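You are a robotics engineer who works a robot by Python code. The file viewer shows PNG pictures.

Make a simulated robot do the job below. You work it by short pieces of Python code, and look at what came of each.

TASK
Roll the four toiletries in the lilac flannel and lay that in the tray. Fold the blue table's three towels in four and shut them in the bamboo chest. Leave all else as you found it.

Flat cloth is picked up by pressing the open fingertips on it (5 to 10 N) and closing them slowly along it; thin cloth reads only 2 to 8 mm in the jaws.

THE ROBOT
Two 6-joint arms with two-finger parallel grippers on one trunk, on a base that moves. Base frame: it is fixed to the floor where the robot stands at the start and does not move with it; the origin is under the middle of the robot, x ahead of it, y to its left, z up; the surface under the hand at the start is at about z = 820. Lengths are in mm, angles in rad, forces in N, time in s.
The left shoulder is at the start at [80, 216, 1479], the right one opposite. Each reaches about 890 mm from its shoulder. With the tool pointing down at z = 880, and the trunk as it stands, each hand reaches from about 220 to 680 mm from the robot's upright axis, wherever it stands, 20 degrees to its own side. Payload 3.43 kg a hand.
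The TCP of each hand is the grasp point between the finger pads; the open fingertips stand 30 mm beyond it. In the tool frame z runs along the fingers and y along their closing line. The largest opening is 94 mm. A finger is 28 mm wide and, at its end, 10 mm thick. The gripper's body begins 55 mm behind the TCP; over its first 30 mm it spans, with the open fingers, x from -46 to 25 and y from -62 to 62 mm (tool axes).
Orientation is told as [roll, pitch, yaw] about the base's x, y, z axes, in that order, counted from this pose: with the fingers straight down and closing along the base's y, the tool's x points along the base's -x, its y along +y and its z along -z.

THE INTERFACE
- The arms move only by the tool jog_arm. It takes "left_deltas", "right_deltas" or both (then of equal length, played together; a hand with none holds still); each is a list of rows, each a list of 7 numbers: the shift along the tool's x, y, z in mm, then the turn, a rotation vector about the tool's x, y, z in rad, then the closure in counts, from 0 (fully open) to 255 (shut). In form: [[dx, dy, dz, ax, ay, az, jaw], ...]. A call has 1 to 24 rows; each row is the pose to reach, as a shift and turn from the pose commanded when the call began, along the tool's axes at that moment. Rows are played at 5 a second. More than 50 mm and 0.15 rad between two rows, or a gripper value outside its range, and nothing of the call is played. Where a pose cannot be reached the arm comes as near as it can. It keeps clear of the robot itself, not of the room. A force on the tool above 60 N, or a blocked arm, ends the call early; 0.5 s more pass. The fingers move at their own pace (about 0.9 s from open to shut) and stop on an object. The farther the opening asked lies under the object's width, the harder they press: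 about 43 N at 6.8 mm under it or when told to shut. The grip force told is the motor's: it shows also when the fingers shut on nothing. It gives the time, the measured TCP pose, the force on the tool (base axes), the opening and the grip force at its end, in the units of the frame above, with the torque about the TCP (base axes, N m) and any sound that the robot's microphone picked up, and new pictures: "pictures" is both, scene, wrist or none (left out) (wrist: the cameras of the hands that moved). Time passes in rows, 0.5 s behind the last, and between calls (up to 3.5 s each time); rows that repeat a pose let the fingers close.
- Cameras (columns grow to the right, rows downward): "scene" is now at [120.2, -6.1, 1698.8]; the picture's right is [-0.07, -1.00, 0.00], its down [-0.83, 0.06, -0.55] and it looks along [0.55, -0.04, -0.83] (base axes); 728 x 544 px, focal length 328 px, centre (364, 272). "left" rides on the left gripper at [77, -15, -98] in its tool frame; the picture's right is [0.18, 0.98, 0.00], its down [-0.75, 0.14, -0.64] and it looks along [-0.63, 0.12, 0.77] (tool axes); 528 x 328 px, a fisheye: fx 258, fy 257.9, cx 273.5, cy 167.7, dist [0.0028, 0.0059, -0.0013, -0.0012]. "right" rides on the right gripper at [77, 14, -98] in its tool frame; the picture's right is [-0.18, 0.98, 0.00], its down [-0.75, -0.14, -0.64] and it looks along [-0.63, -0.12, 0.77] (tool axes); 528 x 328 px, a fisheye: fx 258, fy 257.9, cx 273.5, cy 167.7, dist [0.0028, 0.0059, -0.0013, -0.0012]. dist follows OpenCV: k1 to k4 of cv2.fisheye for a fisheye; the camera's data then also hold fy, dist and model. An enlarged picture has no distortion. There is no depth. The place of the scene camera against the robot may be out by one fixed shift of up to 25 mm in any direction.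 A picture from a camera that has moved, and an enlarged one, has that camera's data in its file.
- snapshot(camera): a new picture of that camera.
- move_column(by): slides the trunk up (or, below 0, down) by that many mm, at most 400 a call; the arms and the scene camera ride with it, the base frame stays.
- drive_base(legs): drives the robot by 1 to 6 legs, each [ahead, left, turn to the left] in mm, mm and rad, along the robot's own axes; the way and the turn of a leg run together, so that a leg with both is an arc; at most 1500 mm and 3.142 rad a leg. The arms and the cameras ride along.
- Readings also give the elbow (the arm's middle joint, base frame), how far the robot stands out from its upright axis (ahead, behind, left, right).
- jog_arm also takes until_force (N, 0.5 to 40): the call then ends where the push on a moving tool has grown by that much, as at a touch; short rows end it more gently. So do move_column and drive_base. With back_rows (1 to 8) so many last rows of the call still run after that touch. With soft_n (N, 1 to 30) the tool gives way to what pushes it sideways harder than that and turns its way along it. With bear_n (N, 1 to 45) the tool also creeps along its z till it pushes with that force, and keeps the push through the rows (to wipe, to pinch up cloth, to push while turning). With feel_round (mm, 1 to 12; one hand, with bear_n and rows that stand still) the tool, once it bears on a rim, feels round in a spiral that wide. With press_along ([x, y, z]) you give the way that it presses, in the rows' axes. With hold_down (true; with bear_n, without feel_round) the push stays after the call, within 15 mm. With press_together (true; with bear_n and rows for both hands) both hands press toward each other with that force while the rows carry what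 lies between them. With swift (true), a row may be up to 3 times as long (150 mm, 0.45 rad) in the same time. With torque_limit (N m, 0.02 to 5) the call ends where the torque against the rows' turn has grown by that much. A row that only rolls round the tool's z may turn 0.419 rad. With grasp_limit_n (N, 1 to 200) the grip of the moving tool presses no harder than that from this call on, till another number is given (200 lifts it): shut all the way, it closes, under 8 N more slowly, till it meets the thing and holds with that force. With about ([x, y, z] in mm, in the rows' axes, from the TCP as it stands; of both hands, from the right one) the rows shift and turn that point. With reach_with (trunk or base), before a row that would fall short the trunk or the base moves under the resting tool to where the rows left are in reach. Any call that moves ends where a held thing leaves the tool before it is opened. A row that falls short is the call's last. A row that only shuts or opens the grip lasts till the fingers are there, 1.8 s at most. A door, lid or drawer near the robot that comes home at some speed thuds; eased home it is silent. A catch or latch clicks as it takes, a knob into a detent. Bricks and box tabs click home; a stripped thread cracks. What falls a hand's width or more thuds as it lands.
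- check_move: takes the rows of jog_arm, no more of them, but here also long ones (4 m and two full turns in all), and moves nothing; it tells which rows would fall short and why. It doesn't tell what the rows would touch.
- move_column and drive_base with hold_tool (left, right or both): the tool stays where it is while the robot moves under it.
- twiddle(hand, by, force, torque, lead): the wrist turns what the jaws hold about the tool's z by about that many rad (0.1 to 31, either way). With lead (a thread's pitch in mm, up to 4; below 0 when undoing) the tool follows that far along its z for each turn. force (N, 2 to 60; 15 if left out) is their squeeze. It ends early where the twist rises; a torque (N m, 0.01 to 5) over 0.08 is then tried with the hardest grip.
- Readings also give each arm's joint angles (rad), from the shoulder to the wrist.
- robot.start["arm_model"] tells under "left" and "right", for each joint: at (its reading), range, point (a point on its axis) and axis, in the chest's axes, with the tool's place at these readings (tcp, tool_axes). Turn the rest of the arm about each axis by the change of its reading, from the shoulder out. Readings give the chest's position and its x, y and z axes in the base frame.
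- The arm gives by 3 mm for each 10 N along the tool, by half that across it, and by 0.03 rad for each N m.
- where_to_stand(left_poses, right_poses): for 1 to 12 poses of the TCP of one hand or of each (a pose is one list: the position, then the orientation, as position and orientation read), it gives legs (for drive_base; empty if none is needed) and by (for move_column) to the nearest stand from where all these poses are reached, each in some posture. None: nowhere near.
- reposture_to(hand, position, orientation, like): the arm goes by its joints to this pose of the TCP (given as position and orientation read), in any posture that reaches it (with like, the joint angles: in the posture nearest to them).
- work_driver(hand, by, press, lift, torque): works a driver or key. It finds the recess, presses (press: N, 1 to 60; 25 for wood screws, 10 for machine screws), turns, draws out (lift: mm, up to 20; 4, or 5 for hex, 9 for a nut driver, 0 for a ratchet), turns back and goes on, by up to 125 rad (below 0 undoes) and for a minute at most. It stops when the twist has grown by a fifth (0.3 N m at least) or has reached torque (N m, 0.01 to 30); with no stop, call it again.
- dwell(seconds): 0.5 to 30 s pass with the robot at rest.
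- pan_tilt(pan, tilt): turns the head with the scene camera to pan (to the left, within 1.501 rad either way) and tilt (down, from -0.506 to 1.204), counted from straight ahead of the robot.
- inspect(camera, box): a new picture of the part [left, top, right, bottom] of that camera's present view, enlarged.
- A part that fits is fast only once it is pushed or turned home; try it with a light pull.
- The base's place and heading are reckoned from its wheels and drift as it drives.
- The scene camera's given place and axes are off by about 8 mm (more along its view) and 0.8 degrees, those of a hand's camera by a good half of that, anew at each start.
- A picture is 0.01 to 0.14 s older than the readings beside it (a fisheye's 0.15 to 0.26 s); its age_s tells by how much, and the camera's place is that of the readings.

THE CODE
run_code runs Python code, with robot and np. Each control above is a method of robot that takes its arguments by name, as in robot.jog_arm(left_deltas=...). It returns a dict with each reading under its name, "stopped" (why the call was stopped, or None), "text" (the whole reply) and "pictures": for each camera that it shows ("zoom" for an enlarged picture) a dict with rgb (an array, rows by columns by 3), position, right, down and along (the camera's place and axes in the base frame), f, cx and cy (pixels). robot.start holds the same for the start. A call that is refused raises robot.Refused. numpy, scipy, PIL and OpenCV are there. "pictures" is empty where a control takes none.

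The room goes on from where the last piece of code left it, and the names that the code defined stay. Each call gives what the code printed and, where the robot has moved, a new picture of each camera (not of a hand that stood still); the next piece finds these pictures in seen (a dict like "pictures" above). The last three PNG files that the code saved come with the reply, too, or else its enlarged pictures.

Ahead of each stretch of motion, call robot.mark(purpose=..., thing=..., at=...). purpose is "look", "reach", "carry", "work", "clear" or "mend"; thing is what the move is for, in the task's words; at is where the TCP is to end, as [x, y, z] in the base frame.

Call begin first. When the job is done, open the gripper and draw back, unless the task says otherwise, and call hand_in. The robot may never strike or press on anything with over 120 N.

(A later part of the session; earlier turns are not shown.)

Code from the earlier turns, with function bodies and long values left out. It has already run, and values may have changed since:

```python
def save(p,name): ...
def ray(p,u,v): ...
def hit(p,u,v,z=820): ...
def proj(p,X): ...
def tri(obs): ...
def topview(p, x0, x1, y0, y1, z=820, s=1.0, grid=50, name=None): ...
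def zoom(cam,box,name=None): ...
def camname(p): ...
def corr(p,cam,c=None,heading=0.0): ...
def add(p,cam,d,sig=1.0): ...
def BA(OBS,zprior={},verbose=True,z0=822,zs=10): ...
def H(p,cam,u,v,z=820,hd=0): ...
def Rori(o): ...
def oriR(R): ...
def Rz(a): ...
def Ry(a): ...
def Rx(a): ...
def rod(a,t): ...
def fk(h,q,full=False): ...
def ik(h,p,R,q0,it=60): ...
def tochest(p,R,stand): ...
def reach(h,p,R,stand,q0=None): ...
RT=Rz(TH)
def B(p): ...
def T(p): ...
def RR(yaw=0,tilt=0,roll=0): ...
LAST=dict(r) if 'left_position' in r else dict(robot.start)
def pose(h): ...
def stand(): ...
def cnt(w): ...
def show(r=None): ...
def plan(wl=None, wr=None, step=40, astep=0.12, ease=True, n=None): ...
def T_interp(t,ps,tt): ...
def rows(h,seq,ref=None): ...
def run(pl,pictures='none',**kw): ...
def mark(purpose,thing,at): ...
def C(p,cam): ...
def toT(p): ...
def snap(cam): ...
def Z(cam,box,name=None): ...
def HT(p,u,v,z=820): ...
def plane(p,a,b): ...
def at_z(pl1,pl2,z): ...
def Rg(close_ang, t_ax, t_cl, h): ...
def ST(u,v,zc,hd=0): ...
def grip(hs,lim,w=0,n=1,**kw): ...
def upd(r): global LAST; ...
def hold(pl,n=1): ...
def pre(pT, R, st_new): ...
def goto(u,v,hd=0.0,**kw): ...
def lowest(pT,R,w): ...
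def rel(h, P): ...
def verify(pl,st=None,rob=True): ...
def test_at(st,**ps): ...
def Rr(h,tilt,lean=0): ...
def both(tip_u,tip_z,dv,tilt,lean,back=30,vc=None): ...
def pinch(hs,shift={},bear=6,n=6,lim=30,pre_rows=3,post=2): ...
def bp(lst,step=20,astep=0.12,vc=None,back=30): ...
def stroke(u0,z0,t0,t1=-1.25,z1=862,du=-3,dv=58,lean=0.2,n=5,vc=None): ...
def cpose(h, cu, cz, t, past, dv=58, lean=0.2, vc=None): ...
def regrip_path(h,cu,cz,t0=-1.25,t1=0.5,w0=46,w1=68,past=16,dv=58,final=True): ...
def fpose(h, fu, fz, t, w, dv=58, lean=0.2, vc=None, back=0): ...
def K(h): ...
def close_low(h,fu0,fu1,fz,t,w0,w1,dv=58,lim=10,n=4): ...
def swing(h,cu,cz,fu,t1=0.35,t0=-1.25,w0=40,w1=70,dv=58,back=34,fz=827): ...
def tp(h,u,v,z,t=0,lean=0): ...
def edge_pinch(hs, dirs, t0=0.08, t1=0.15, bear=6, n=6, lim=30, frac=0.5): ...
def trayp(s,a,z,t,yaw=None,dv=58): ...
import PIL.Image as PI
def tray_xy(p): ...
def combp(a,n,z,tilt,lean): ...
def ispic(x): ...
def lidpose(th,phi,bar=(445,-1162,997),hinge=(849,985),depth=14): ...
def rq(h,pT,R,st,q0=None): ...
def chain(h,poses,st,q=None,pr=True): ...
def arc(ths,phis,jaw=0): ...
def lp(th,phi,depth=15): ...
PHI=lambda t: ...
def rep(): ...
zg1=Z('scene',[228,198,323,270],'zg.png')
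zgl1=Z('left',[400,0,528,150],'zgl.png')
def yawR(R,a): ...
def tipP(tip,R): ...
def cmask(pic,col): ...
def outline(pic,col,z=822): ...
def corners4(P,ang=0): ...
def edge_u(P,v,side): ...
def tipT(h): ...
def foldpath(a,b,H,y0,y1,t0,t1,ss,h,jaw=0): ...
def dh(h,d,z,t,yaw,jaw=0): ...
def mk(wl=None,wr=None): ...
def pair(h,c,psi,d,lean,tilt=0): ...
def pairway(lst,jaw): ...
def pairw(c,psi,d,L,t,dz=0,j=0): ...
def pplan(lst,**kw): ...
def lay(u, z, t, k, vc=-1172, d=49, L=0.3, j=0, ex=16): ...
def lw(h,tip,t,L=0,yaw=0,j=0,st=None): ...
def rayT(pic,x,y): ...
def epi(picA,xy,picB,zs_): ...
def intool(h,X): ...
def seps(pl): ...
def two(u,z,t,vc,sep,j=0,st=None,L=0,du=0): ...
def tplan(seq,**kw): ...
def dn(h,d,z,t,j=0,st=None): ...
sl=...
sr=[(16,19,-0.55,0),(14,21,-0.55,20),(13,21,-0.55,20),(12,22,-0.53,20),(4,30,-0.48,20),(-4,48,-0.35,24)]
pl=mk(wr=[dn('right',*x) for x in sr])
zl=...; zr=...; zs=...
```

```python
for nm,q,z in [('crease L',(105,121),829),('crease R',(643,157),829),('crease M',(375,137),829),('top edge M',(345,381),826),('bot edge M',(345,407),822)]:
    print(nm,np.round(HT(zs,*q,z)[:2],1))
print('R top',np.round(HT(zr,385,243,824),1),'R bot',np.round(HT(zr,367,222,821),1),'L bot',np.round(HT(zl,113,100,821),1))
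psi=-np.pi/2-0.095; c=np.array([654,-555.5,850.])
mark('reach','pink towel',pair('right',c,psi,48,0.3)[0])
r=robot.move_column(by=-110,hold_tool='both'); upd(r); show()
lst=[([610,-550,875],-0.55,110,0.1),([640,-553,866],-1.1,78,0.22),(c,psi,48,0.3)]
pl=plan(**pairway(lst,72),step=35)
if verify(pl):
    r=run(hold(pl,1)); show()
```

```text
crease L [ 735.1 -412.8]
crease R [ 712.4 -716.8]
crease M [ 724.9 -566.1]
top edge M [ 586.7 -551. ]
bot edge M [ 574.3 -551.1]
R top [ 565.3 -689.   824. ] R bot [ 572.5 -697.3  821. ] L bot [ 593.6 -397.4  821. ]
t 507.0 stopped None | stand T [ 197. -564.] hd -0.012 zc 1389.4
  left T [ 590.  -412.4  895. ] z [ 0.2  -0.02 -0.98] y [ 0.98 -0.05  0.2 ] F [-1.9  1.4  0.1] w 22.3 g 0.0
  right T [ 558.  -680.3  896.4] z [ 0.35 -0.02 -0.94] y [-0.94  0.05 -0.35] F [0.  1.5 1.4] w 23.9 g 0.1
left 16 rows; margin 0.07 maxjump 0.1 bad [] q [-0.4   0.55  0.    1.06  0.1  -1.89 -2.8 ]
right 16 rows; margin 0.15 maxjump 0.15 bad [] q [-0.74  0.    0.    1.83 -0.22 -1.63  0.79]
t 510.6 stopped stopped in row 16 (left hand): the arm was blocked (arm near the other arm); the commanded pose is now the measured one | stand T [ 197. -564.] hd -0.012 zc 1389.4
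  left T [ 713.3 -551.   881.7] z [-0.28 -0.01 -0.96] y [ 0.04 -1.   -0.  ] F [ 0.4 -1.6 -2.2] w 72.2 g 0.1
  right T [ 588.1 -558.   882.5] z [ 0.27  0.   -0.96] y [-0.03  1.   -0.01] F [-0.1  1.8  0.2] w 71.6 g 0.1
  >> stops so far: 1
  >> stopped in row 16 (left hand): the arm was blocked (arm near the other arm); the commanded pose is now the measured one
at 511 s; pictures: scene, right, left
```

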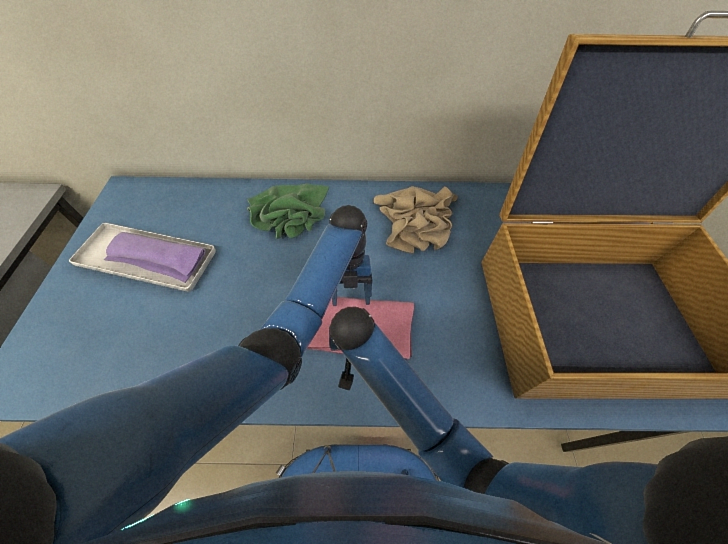

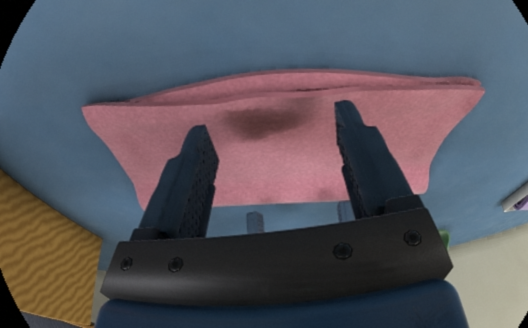

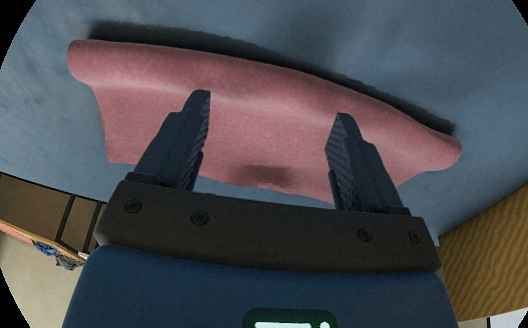

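```python
r=robot.drive_base(legs=[[0,70,0]],hold_tool='both'); upd(r); show()
psi=-np.pi/2-0.085; c=np.array([653,-555.5,848.])
pl=plan(**pairway([(c,psi,49,0.3)],72),step=10,astep=0.05)
if verify(pl):
    r=run(hold(pl,1)); show()
l=snap('left'); rr_=snap('right'); print(tipT('left'),tipT('right'))
zs=Z('scene',[300,280,470,380],'zs.png')
```

```text
t 513.1 stopped None | stand T [ 195. -494.] hd -0.01 zc 1389.4
  left T [ 714.5 -551.7  882. ] z [-0.28 -0.01 -0.96] y [ 0.04 -1.   -0.  ] F [-1.2  2.1 -0.2] w 72.2 g 0.1
  right T [ 589.  -558.5  882.3] z [ 0.27  0.   -0.96] y [-0.03  1.   -0.01] F [0.4 0.5 1.1] w 71.6 g 0.0
  >> stops so far: 1
left 4 rows; margin 0.21 maxjump 0.03 bad [] q [-0.52  0.68  0.    0.83  0.13 -1.78 -2.69]
right 4 rows; margin 0.39 maxjump 0.05 bad [] q [-0.57 -0.12  0.    1.96 -0.18 -1.59  0.62]
t 515.0 stopped None | stand T [ 195. -494.] hd -0.011 zc 1389.4
  left T [ 711.  -560.   877.3] z [-0.29  0.03 -0.96] y [-0.08 -1.   -0.  ] F [-1.1  0.3 -2. ] w 72.2 g 0.0
  right T [ 595.5 -550.8  876.4] z [ 0.29 -0.02 -0.96] y [0.08 1.   0.  ] F [0.8 2.1 0.4] w 71.6 g 0.1
  >> stops so far: 1
[ 702.22376208 -559.18408965  848.64013461] [ 604.25937999 -551.5323305   847.71343752]
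at 515 s; pictures: scene, right, left, zs.png
```

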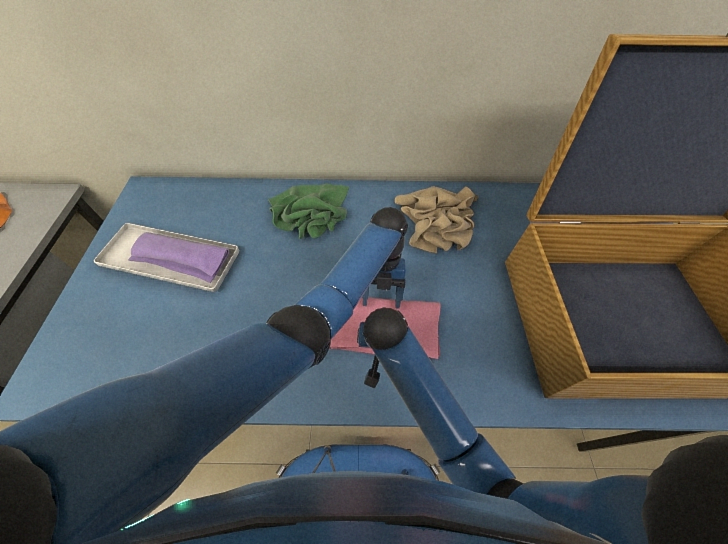

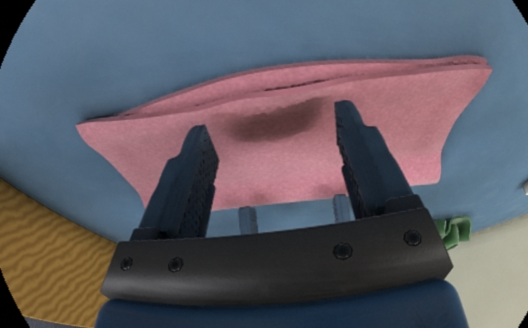

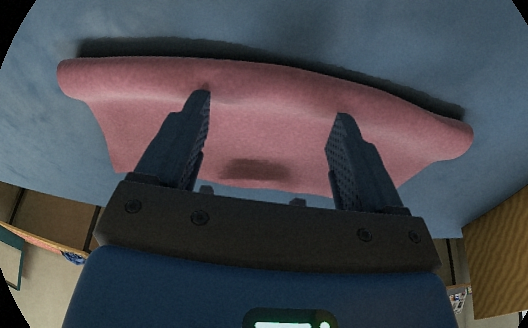

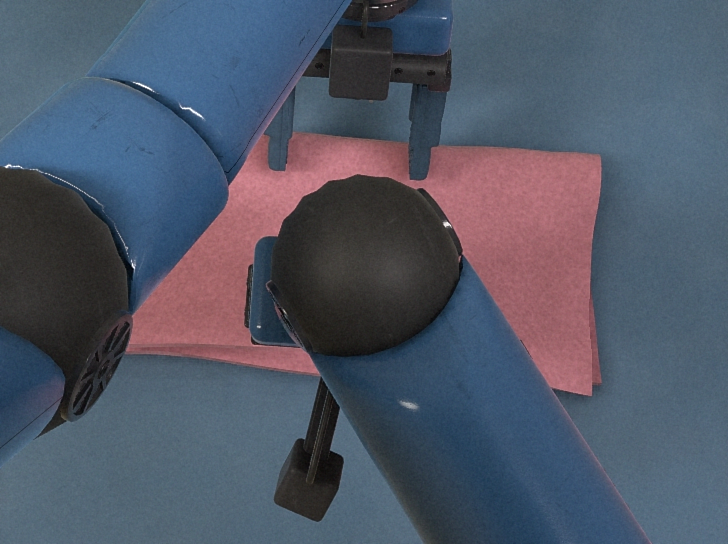

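```python
print('R cam: top R',np.round(HT(rr_,76,125,823)[:2]),'top L',np.round(HT(rr_,492,68,825)[:2]),'bot L',np.round(HT(rr_,485,56,821)[:2]),'top edge',[np.round(HT(rr_,*q,826)[:2]).tolist() for q in [(205,107),(270,91),(335,79)]])
print('L cam: crease L',np.round(HT(l,56,70,829)[:2]),'crease R',np.round(HT(l,473,133,828)[:2]),'crease M',np.round(HT(l,280,62,824)[:2]))
print('scene: crease R',np.round(HT(zs,601,155,829)[:2]),'top R',np.round(HT(zs,591,395,823)[:2]),'bot R',np.round(HT(zs,601,383,822)[:2]))
p,R=pose('left')
for sy in (-1,1):
    X=T(p+R@np.array([14,sy*41,30])); print(np.round(X),np.round(proj(zs,X)))
```

```text
R cam: top R [ 568. -700.] top L [ 603. -389.] bot L [ 595. -396.] top edge [[592.0, -592.0], [593.0, -550.0], [594.0, -510.0]]
L cam: crease L [ 727. -398.] crease R [ 708. -718.] crease M [ 731. -559.]
scene: crease R [ 714. -718.] top R [ 565. -694.] bot R [ 572. -701.]
[ 719. -519.  845.] [[280. 136.]]
[ 712. -601.  844.] [[414. 146.]]
at 515 s; pictures: none, as the robot has not moved
```

```python
c=np.array([655,-554.8,833.]); psi=-np.pi/2-0.095
pl=plan(**pairway([(c,psi,48,0.3)],72),step=10)
r=run(pl)
mark('work','pink towel',pair('right',c,psi,48,0.3)[0])
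pinch(['left','right'],bear=7,n=9); show(); print(tipT('left'),tipT('right'))
zl=Z('left',[190,40,360,170],'zl.png'); zr=Z('right',[185,40,355,170],'zr.png')
```

```text
t 528.6 stopped None | stand T [ 195. -494.] hd -0.011 zc 1389.4
  left T [ 708.9 -560.2  858.7] z [-0.29  0.02 -0.96] y [-0.1 -1.   0. ] F [-1.2  0.   8.6] w 10.2 g 25.3
  right T [ 600.7 -548.3  859.1] z [ 0.3  -0.03 -0.95] y [0.1 1.  0. ] F [0.1 1.3 7.2] w 9.6 g 27.4
  >> stops so far: 1
[ 700.17078714 -559.51727876  830.0137961 ] [ 609.66299478 -549.077945    830.49367174]
at 529 s; pictures: scene, right, left, zl.png, zr.png
```

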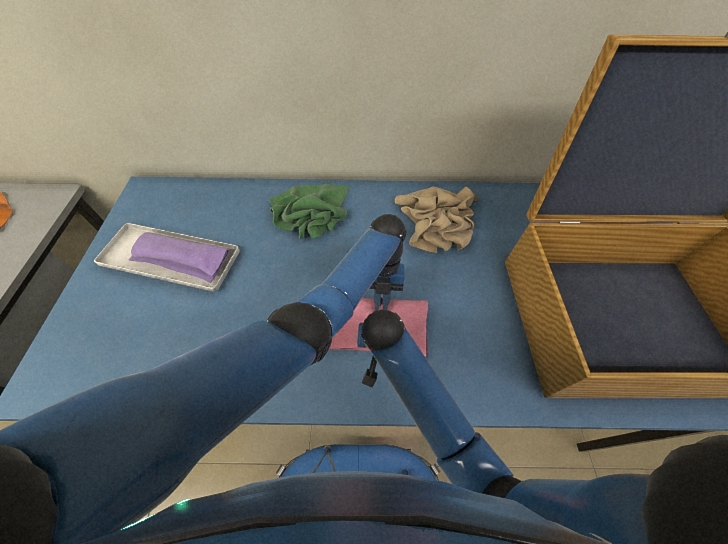

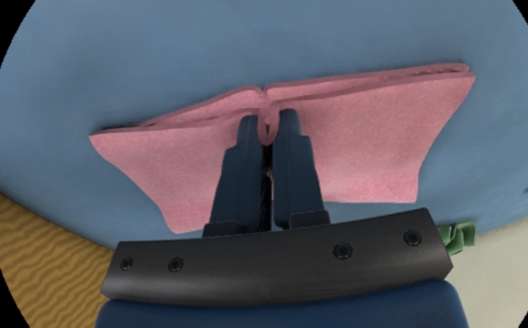

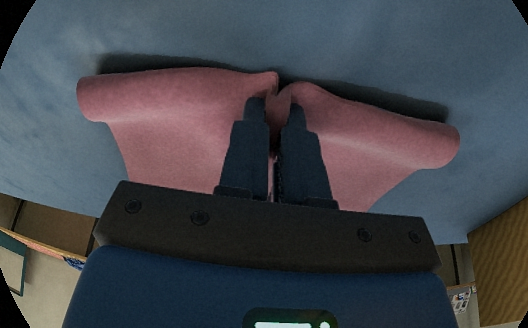

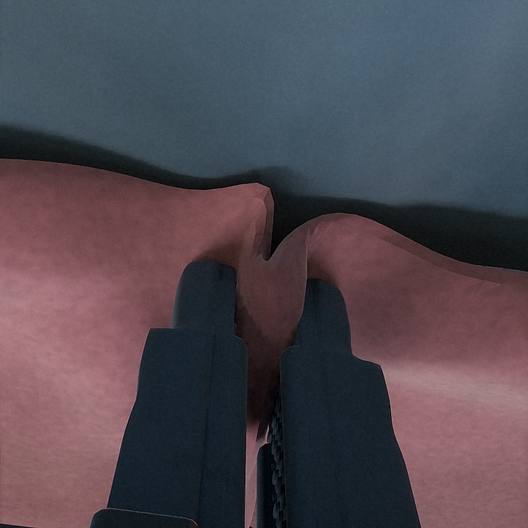

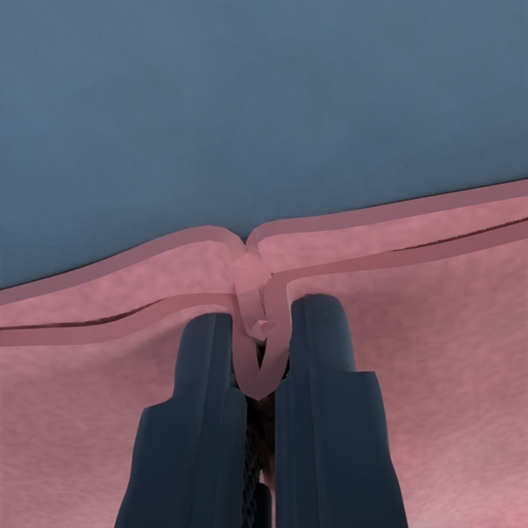

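```python
mark('carry','pink towel',[690,-1215,885])
r=robot.move_column(by=110); upd(r); show(); print(np.linalg.norm(tipT('left')-tipT('right')))
if min(LAST['left_width'],LAST['right_width'])>7:
    lst=[([655,-552,985],-1.2,47.5,0.3,-0.05,0),([660,-550,1045],-0.65,48,0.3,-0.25,0),([668,-550,1105],-0.2,48.5,0.3,-0.5,0),([675,-555,1150],0,48.5,0.3,-0.62,0)]
    pl=pplan(lst,step=32,astep=0.11)
    if verify(pl):
        r=run(hold(pl,1)); show()
        zq=Z('scene',[300,200,470,340],'zq.png')
```

```text
t 530.5 stopped None | stand T [ 195. -494.] hd -0.011 zc 1499.2
  left T [ 709.5 -560.1  964.3] z [-0.29  0.02 -0.96] y [-0.1  -1.    0.01] F [-1.9 -0.9 -2.7] w 9.9 g 23.9
  right T [ 601.2 -549.   965.5] z [ 0.3  -0.03 -0.95] y [0.1 1.  0. ] F [ 1.6  1.1 -0.3] w 9.3 g 28.3
  >> stops so far: 1
91.18546509787858
left 18 rows; margin 0.12 maxjump 0.12 bad [] q [-0.52  0.05  0.    2.29 -0.03 -1.66 -1.14]
right 18 rows; margin 0.17 maxjump 0.14 bad [] q [-0.15 -0.04  0.    2.39  0.22 -1.7  -1.43]
t 534.5 stopped None | stand T [ 195. -494.] hd -0.011 zc 1499.2
  left T [ 657.8 -498.6 1175. ] z [ 0.55 -0.29 -0.78] y [0.82 0.   0.58] F [-1.6 -2.7 -1.7] w 8.7 g 22.8
  right T [ 657.4 -611.7 1173.9] z [ 0.55  0.3  -0.78] y [-0.81 -0.   -0.58] F [-0.8  5.4 -0.5] w 8.4 g 28.0
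  >> stops so far: 1
at 535 s; pictures: scene, right, left, zq.png
```

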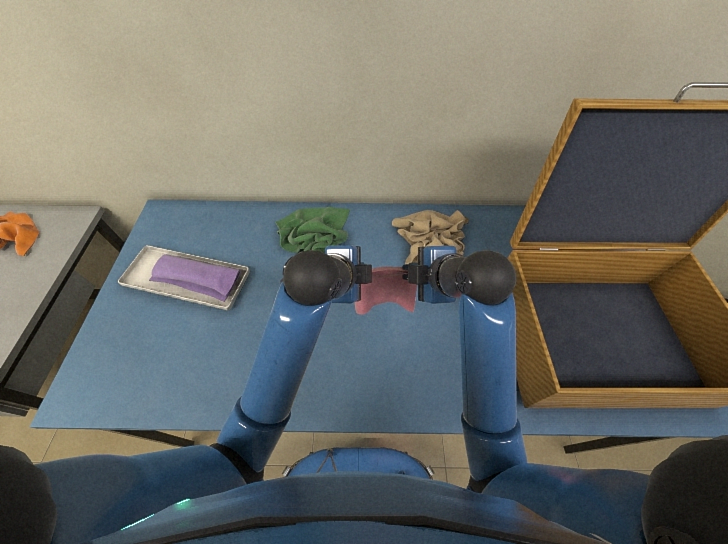

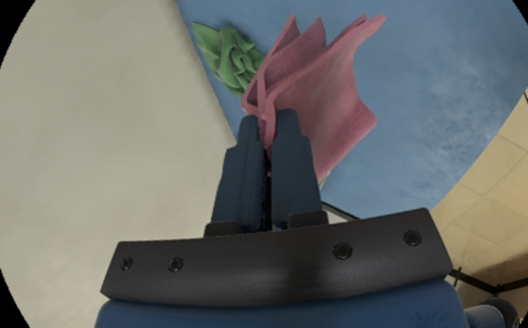

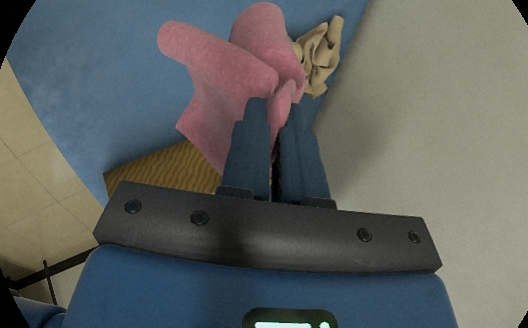

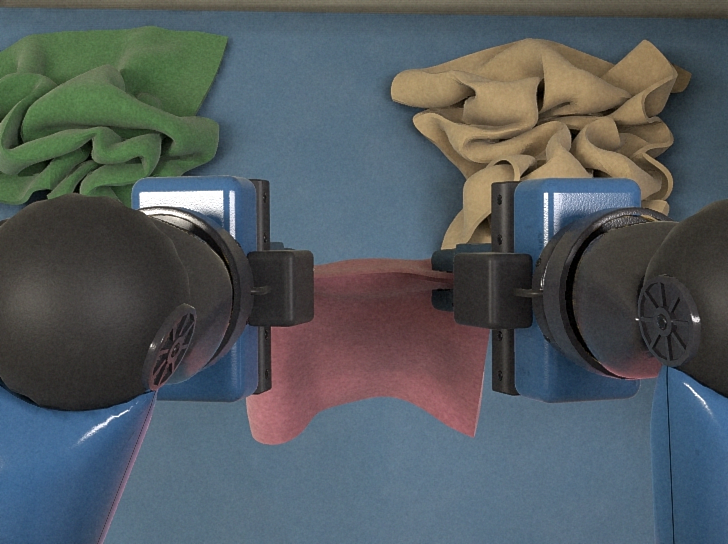

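```python
pl=pplan([([675,-555,1150],0,46,0.3,-0.62,0)]); r=run(pl)
goto(245,-1090); show()
s=snap('scene')
print('rim far L',np.round(HT(s,301,251,997)))
PI.fromarray(s['rgb']).resize((1456,1088),PI.LANCZOS).save('s.png')
```

```text
t 540.6 stopped None | stand T [  245. -1085.] hd 0.0 zc 1499.2
  left T [  709.2 -1089.9  1172.6] z [ 0.56 -0.29 -0.78] y [0.81 0.   0.58] F [-1.   0.3  0.2] w 8.7 g 23.2
  right T [  709.8 -1200.4  1173.3] z [ 0.55  0.3  -0.78] y [-0.81 -0.   -0.58] F [-0.5  0.4 -1.4] w 8.4 g 27.4
  >> stops so far: 1
rim far L [ 890. -934.  997.]
at 541 s; pictures: scene, right, left, s.png
```

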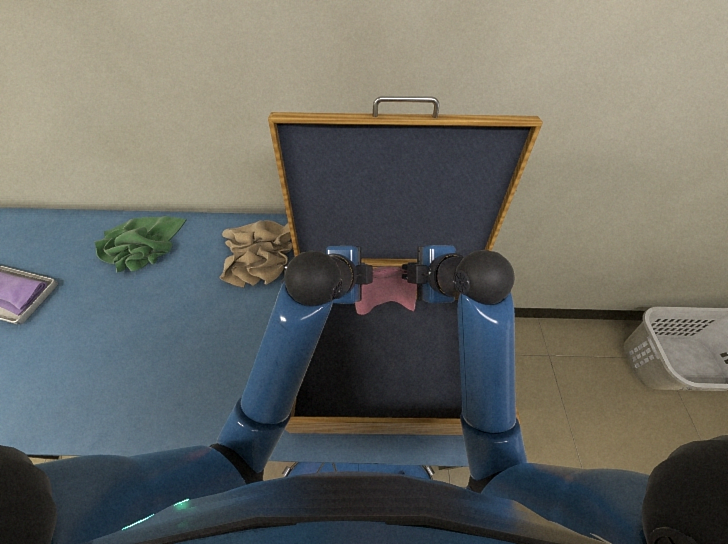

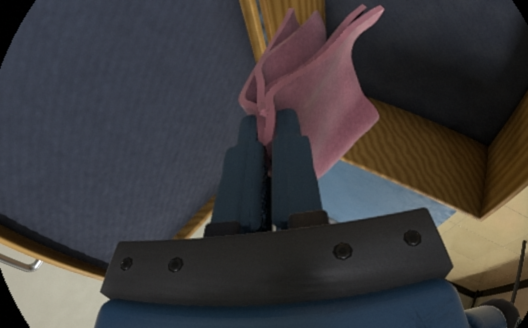

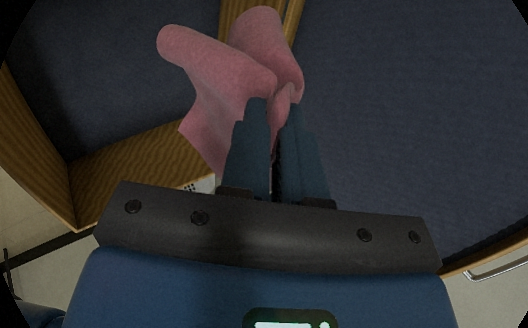

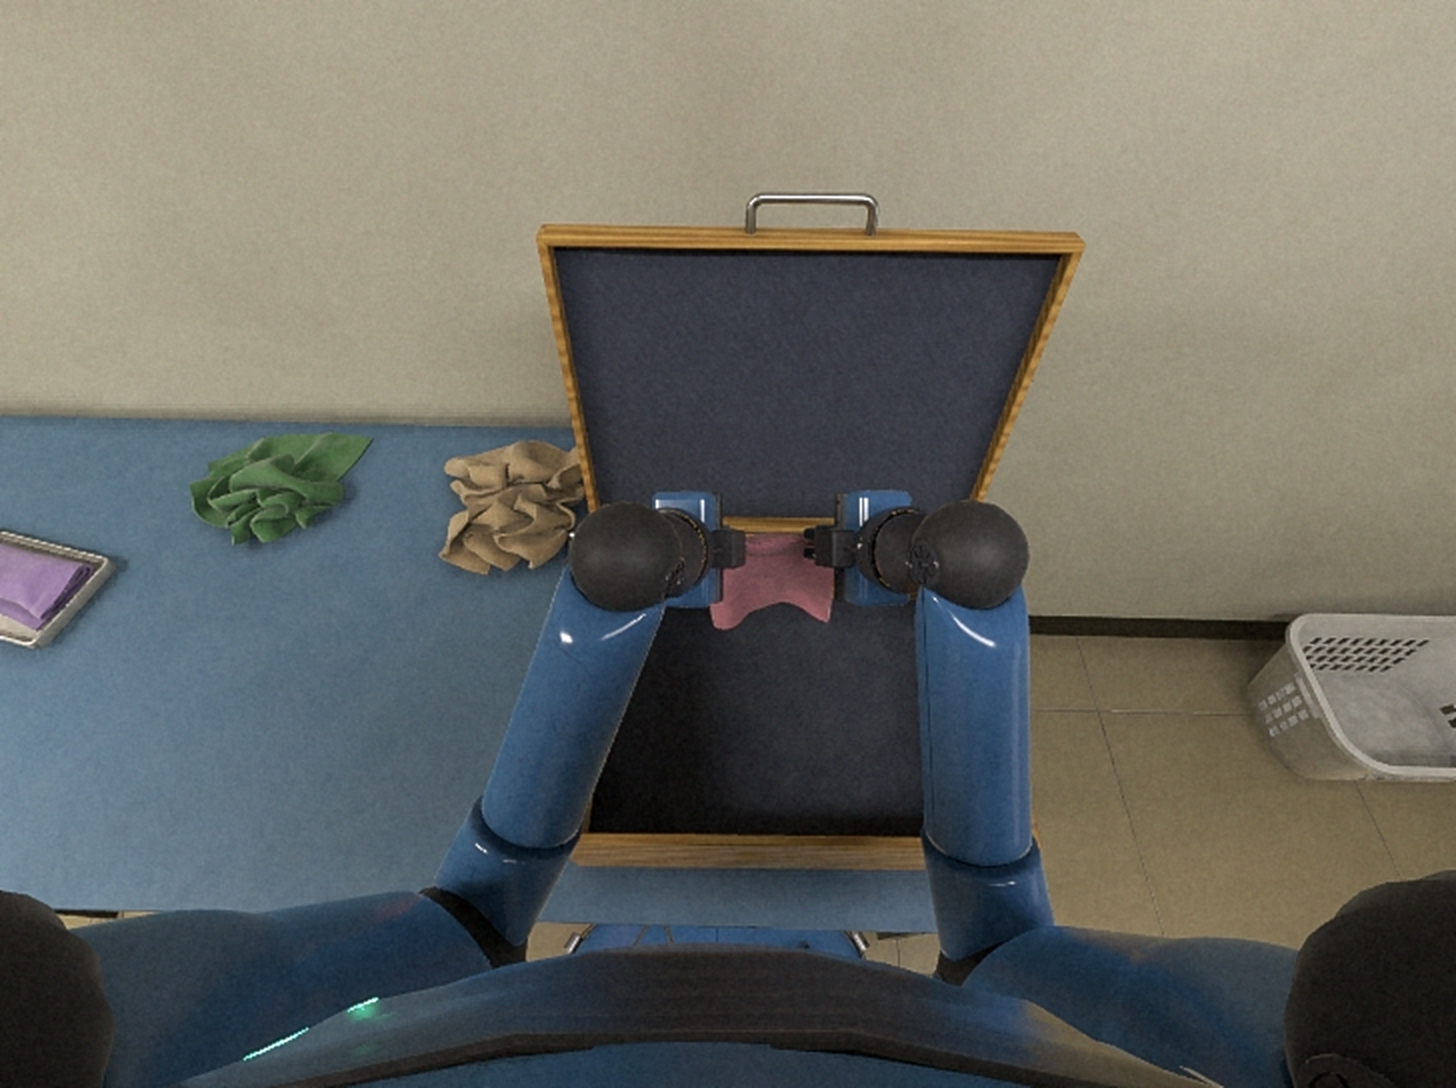

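```python
l=snap('left'); rr_=snap('right'); s=snap('scene')
fr=HT(l,68,163,831); fl=HT(rr_,488,145,831); print('floor corners',np.round(fr),np.round(fl),'front rim',np.round(HT(s,380,417,997)),'floor far',np.round(HT(s,425,301,831)))
vcC=(fr[1]+fl[1])/2; uF=(fr[0]+fl[0])/2; uB=uF+349; print(vcC,uF,uB)
def lay2(u,z,t,vc,d=46,L=0.3,j=0,st=None):
    return lw('left',[u,vc+d,z],t,L,0,j,st),lw('right',[u,vc-d,z],t,L,0,j,st)
vv=vcC-8; ue=uB-76
seq=[(680,1060,-0.4,35),(ue-120,985,-0.25,30),(ue-128,952,-0.2,16),(ue-105,938,-0.15,18),(ue-72,910,-0.1,20),(ue-42,882,-0.04,20),(ue-18,863,0.0,18),(ue,853,0.04,14)]
W=[lay2(u,z,t,vv,st=k) for u,z,t,k in seq]
pl=plan(wl=[w[0] for w in W],wr=[w[1] for w in W])
if abs(vcC+1170)<25 and abs(uF-482)<20 and verify(pl):
    r=run(hold(pl,1)); show()
    zq=Z('scene',[320,280,480,400],'zq.png')
```

```text
floor corners [  478. -1410.   831.] [ 486. -940.  831.] front rim [  476. -1135.   997.] floor far [  828. -1288.   831.]
-1175.1 482.2 831.2
left 19 rows; margin 0.32 maxjump 0.11 bad [] q [-0.42  0.4   0.    0.95  0.3  -1.28 -1.22]
right 19 rows; margin 0.19 maxjump 0.1 bad [] q [-0.01  0.26  0.    1.17  0.3  -1.47 -1.59]
t 546.0 stopped None | stand T [  244. -1084.] hd 0.0 zc 1499.2
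  left T [  755.  -1126.5   883.8] z [-0.04 -0.29 -0.96] y [ 1.    0.   -0.04] F [-4.6 -0.9  2.7] w 9.0 g 23.9
  right T [  755.5 -1236.1   883.1] z [-0.03  0.3  -0.95] y [-1.   -0.    0.04] F [-0.2  1.8  1.4] w 8.1 g 31.5
  >> stops so far: 1
at 546 s; pictures: scene, right, left, zq.png
```

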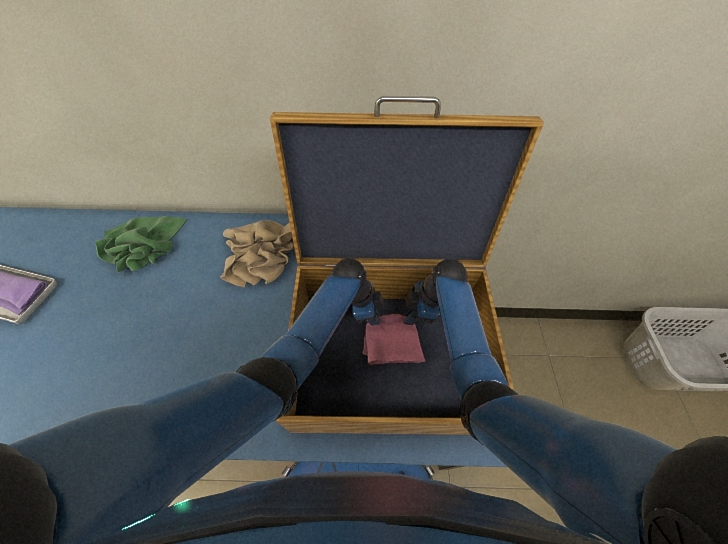

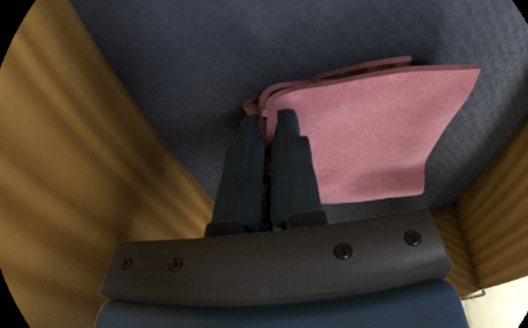

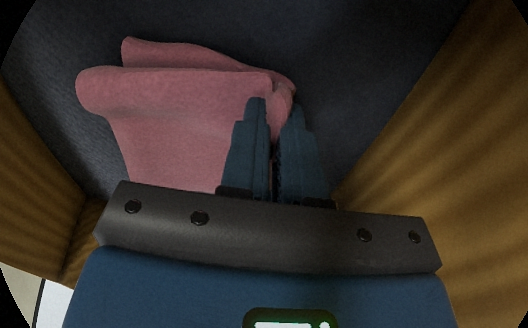

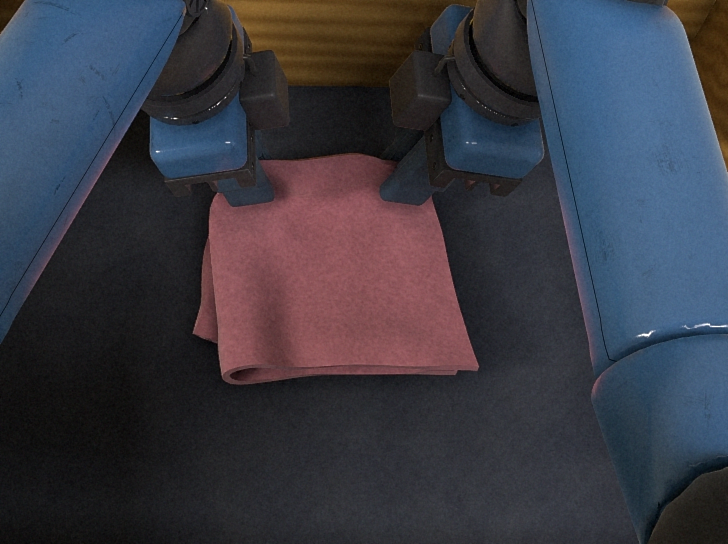

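```python
seq=[(ue,853,0.04,0),(ue+2,853,0.04,44),(ue+3,853,0.04,44),(ue+3,854,0.04,44),(ue+5,866,0.02,44),(ue+5,890,-0.02,44),(ue,925,-0.08,44),(ue-10,965,-0.15,44)]
W=[lay2(u,z,t,vv,j=j) for u,z,t,j in seq]
mark('clear','pink towel',W[-1][1][0])
pl=mk([w[0] for w in W],[w[1] for w in W])
if verify(pl):
    r=run(hold(pl,1)); show()
    zq=Z('scene',[330,290,460,385],'zq.png'); zl=Z('left',[120,0,400,170],'zl.png'); zr=Z('right',[150,0,430,170],'zr.png')
```

```text
left 8 rows; margin 0.49 maxjump 0.21 bad [] q [-0.47  0.22  0.    1.57  0.2  -1.52 -1.1 ]
right 8 rows; margin 0.34 maxjump 0.2 bad [] q [-0.01  0.09  0.    1.74  0.3  -1.67 -1.53]
t 548.9 stopped None | stand T [  244. -1084.] hd 0.0 zc 1499.2
  left T [  741.5 -1128.4   991.1] z [ 0.15 -0.3  -0.94] y [0.99 0.   0.15] F [-0.8  1.1 -1.6] w 44.0 g 0.0
  right T [  742.  -1237.6   992. ] z [ 0.14  0.29 -0.95] y [-0.99 -0.   -0.14] F [ 1.6  1.3 -0.4] w 44.0 g 0.1
  >> stops so far: 1
at 549 s; pictures: scene, right, left, zq.png, zl.png, zr.png
```

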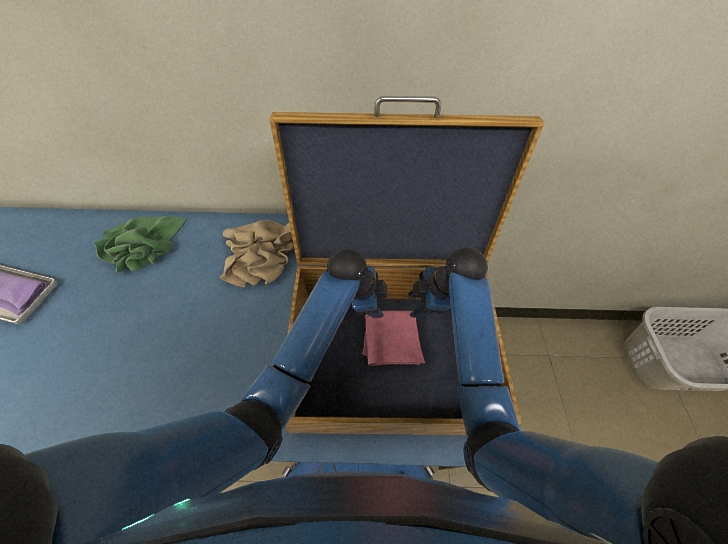

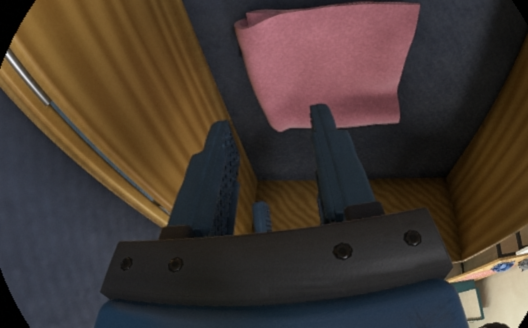

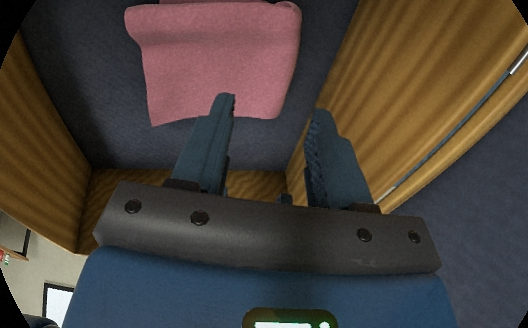

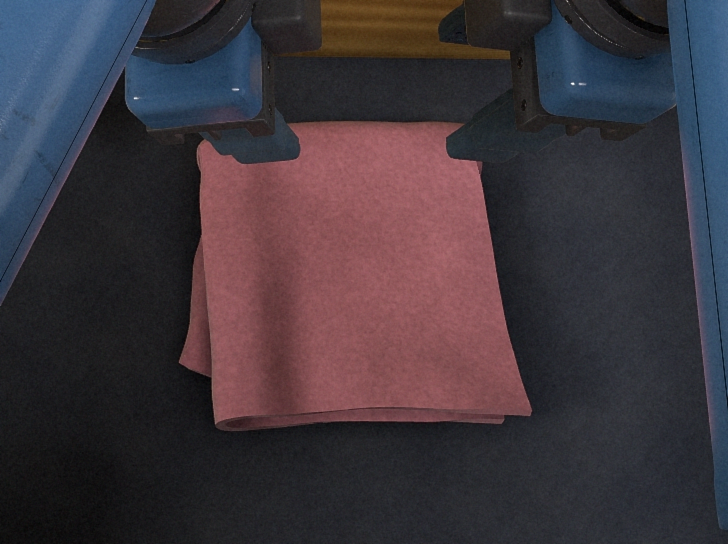

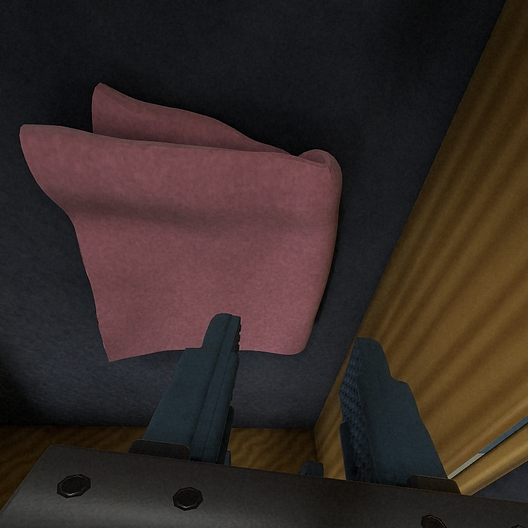

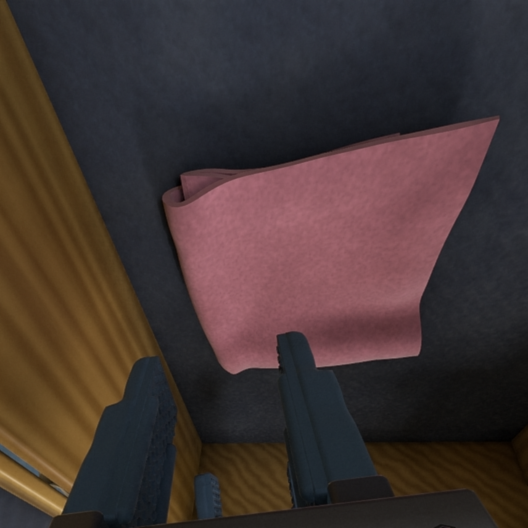

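```python
for nm,q,z in [('top near-left',(215,422),848),('top near-right',(531,412),843),('2nd near-right',(504,421),838),('low near-left',(180,362),836),('far-left',(198,145),848),('far-right',(480,130),845)]:
    print(nm,np.round(HT(zq,*q,z)[:2]))
print('lowest corner',np.round(HT(zr,399,135,833)[:2]))
zg2=Z('scene',[88,208,193,282],'zg.png'); zb2=Z('scene',[210,212,305,295],'zb.png')
```

```text
top near-left [  629. -1116.]
top near-right [  637. -1267.]
2nd near-right [  634. -1255.]
low near-left [  662. -1100.]
far-left [  773. -1108.]
far-right [  784. -1255.]
lowest corner [  665. -1251.]
at 549 s; pictures: zg.png, zb.png
```

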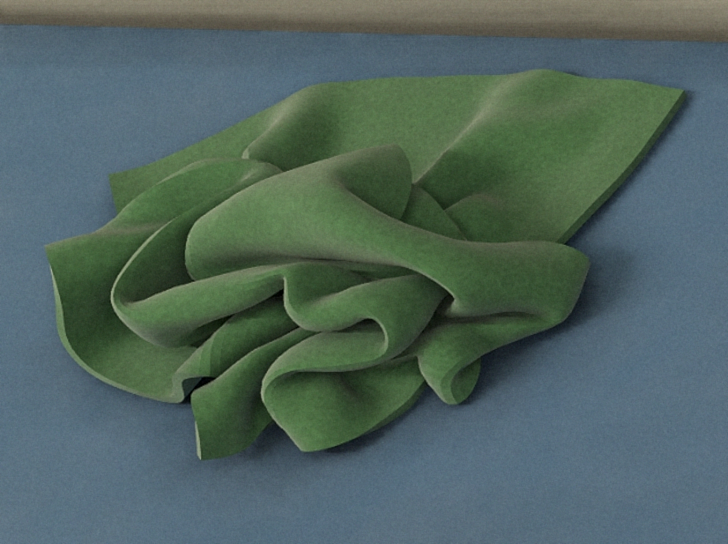

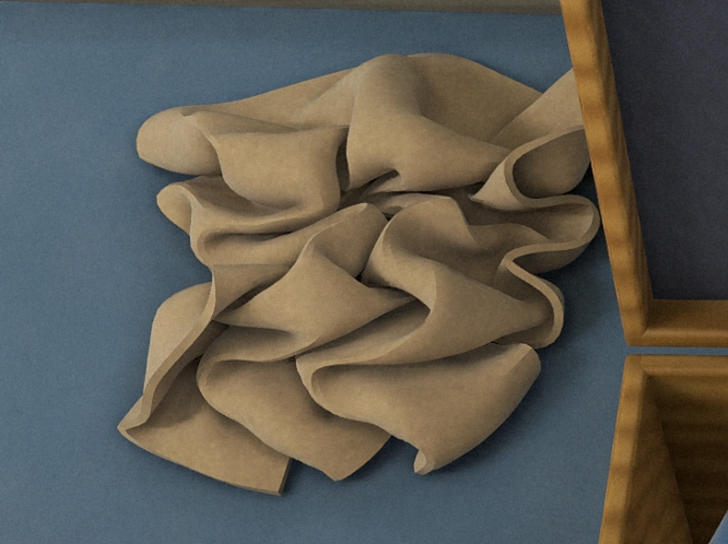

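```python
pf,e=tri([(zg1,267,411),(zg2,192,393),(zgl1,172,404)]); print(np.round(pf,1),np.round(e,1).tolist())
pf2,e=tri([(zg1,272,483),(zg2,201,458)]); print(np.round(pf2,1),np.round(e,1).tolist())
def Rax(zdir,xdir):
    z=np.array(zdir,float); z/=np.linalg.norm(z); x=np.array(xdir,float); x-=z*(x@z); x/=np.linalg.norm(x)
    return RT@np.column_stack([x,np.cross(z,x),z])
def Rtop(az,t,roll=0):
    # fingers along azimuth az, tilted t from straight down, camera on top (rolled toward the left by roll)
    f=np.array([np.cos(az),np.sin(az),0]); z=np.sin(t)*f+np.array([0,0,-np.cos(t)]); x=np.cos(t)*f+np.array([0,0,np.sin(t)]); lft=np.array([-np.sin(az),np.cos(az),0])
    return Rax(z,np.cos(roll)*x+np.sin(roll)*lft)
Rl_=Rtop(-0.35,0.7,0.5)
mark('reach','green towel',[800,-270,950])
pl=plan(wl=[lw('left',[735,-1105,1040],-0.35,0.2,-0.1,40),(tipP([740,-1010,1075],Rl_),Rl_,35)],wr=[lw('right',[720,-1250,1040],-0.35,0.25,0,40),lw('right',[680,-1290,1075],-0.45,0.3,0,40)],step=35,astep=0.13)
if verify(pl):
    r=run(pl); goto(245,-335); show()
s=snap('scene'); zg3=Z('scene',[310,212,410,290],'zg.png')
```

```text
[ 943.3 -317.4  835.5] [[8.7, 18.7], [6.8, 25.8], [21.8, -0.1]]
[ 930.  -313.5  818.3] [[-0.6, -5.6], [0.5, 5.3]]
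left 14 rows; margin 0.33 maxjump 0.16 bad [] q [-0.31 -0.13  0.    2.2   0.02 -1.37 -2.67]
right 14 rows; margin 0.24 maxjump 0.18 bad [] q [ 0.22 -0.17  0.    2.31  0.4  -1.75 -1.71]
t 557.6 stopped None | stand T [ 241. -334.] hd 0.017 zc 1499.2
  left T [ 717.  -244.1 1097.7] z [ 0.61 -0.21 -0.77] y [ 0.06 -0.95  0.31] F [-2.2  1.2 -1.6] w 35.0 g 0.0
  right T [ 666.9 -540.7 1100.4] z [ 0.41  0.3  -0.86] y [-0.9  -0.01 -0.44] F [1.2 1.7 1.1] w 41.2 g 0.1
  >> stops so far: 1
at 558 s; pictures: scene, right, left, zg.png
```

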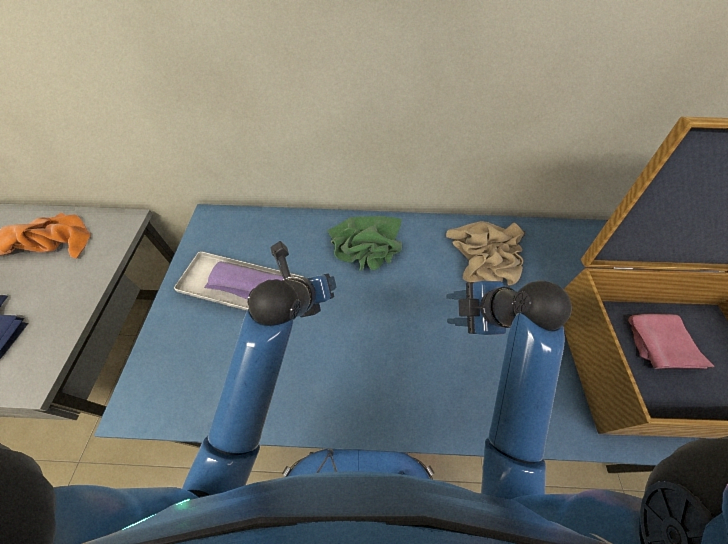

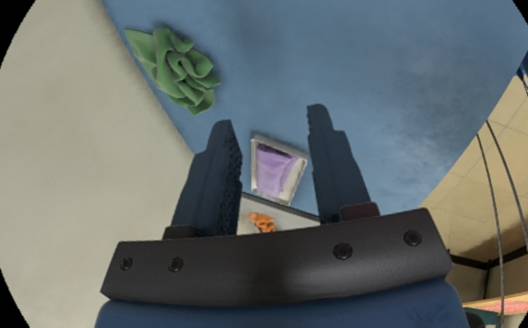

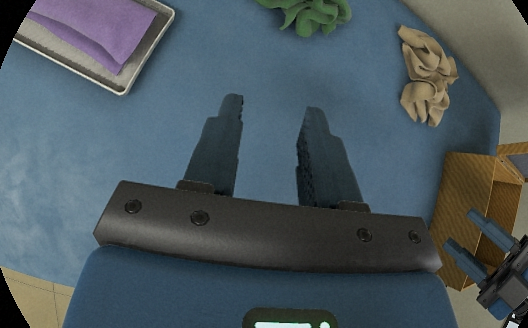

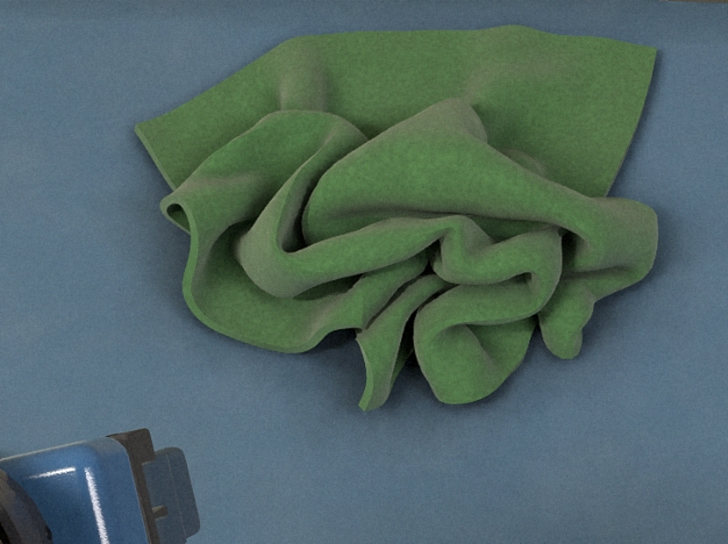

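```python
pf2=HT(zg3,365,408,822); print(np.round(pf2), [np.round(HT(zg3,357,335,z)).tolist() for z in (835,850,865)])
r=robot.move_column(by=-70); upd(r)
Rl_=Rtop(-0.35,0.85,0.16); zt=RT.T@Rl_[:,2]
tip=np.array([925,-315,845.])-95*zt
pl=plan(wl=[(tipP(tip,Rl_),Rl_,30)],step=35)
if verify(pl):
    r=run(hold(pl,1)); show()
    zl=Z('left',[170,0,400,160],'zl.png'); zr=Z('right',[110,10,260,130],'zr.png')
```

```text
[ 939. -328.  822.] [[971.0, -324.0, 835.0], [960.0, -324.0, 850.0], [950.0, -324.0, 865.0]]
left 6 rows; margin 0.0 maxjump 0.14 bad [4, 5] q [-0.31  0.09  0.    1.56  0.06 -0.81 -3.  ]
check: left hand would fall short: row 6 (row 6: joint 6 at its end (1 is at the shoulder); short by 8.0 mm and 0.017 rad; the last pose is in reach with the trunk moved by -250.0 mm; with reach_with the robot looks for a place from which the rows are in reach)
at 559 s; pictures: scene, right, left
```

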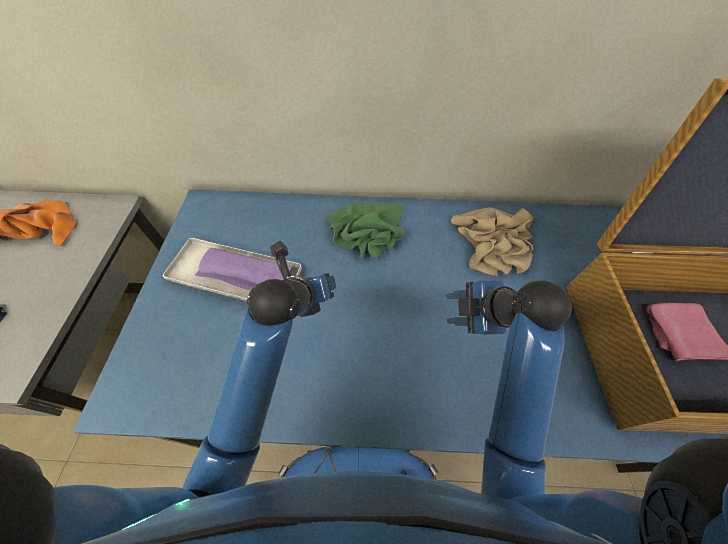

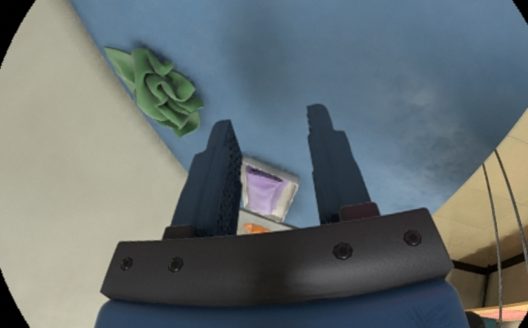

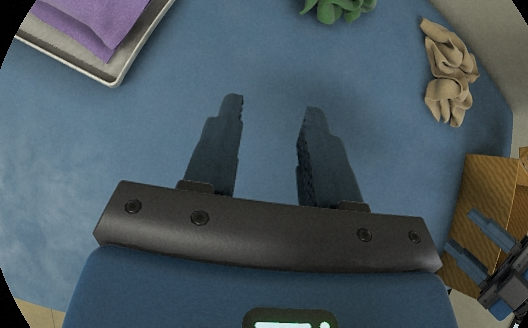

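```python
Rl_=Rtop(-0.35,0.85,0.27); zt=RT.T@Rl_[:,2]
tip=np.array([950,-324,845.])-85*zt
pl=plan(wl=[(tipP(tip,Rl_),Rl_,30)],step=35)
if verify(pl):
    r=run(hold(pl,1)); show()
    zl=Z('left',[170,0,400,160],'zl.png'); zr=Z('right',[95,30,225,150],'zr.png'); zs=Z('scene',[320,195,415,270],'zs.png')
```

```text
left 7 rows; margin 0.06 maxjump 0.15 bad [] q [-0.32  0.19  0.    1.42  0.06 -0.76 -2.95]
t 561.1 stopped None | stand T [ 241. -334.] hd 0.017 zc 1429.3
  left T [ 867.8 -294.5  920.7] z [ 0.7  -0.26 -0.66] y [-0.16 -0.97  0.2 ] F [-2.6  1.5 -2.1] w 31.9 g 0.1
  right T [ 666.5 -539.2 1031. ] z [ 0.41  0.3  -0.86] y [-0.9  -0.01 -0.44] F [ 0.   2.7 -0.4] w 41.2 g 0.1
  >> stops so far: 1
at 561 s; pictures: scene, left, zl.png, zr.png, zs.png
```

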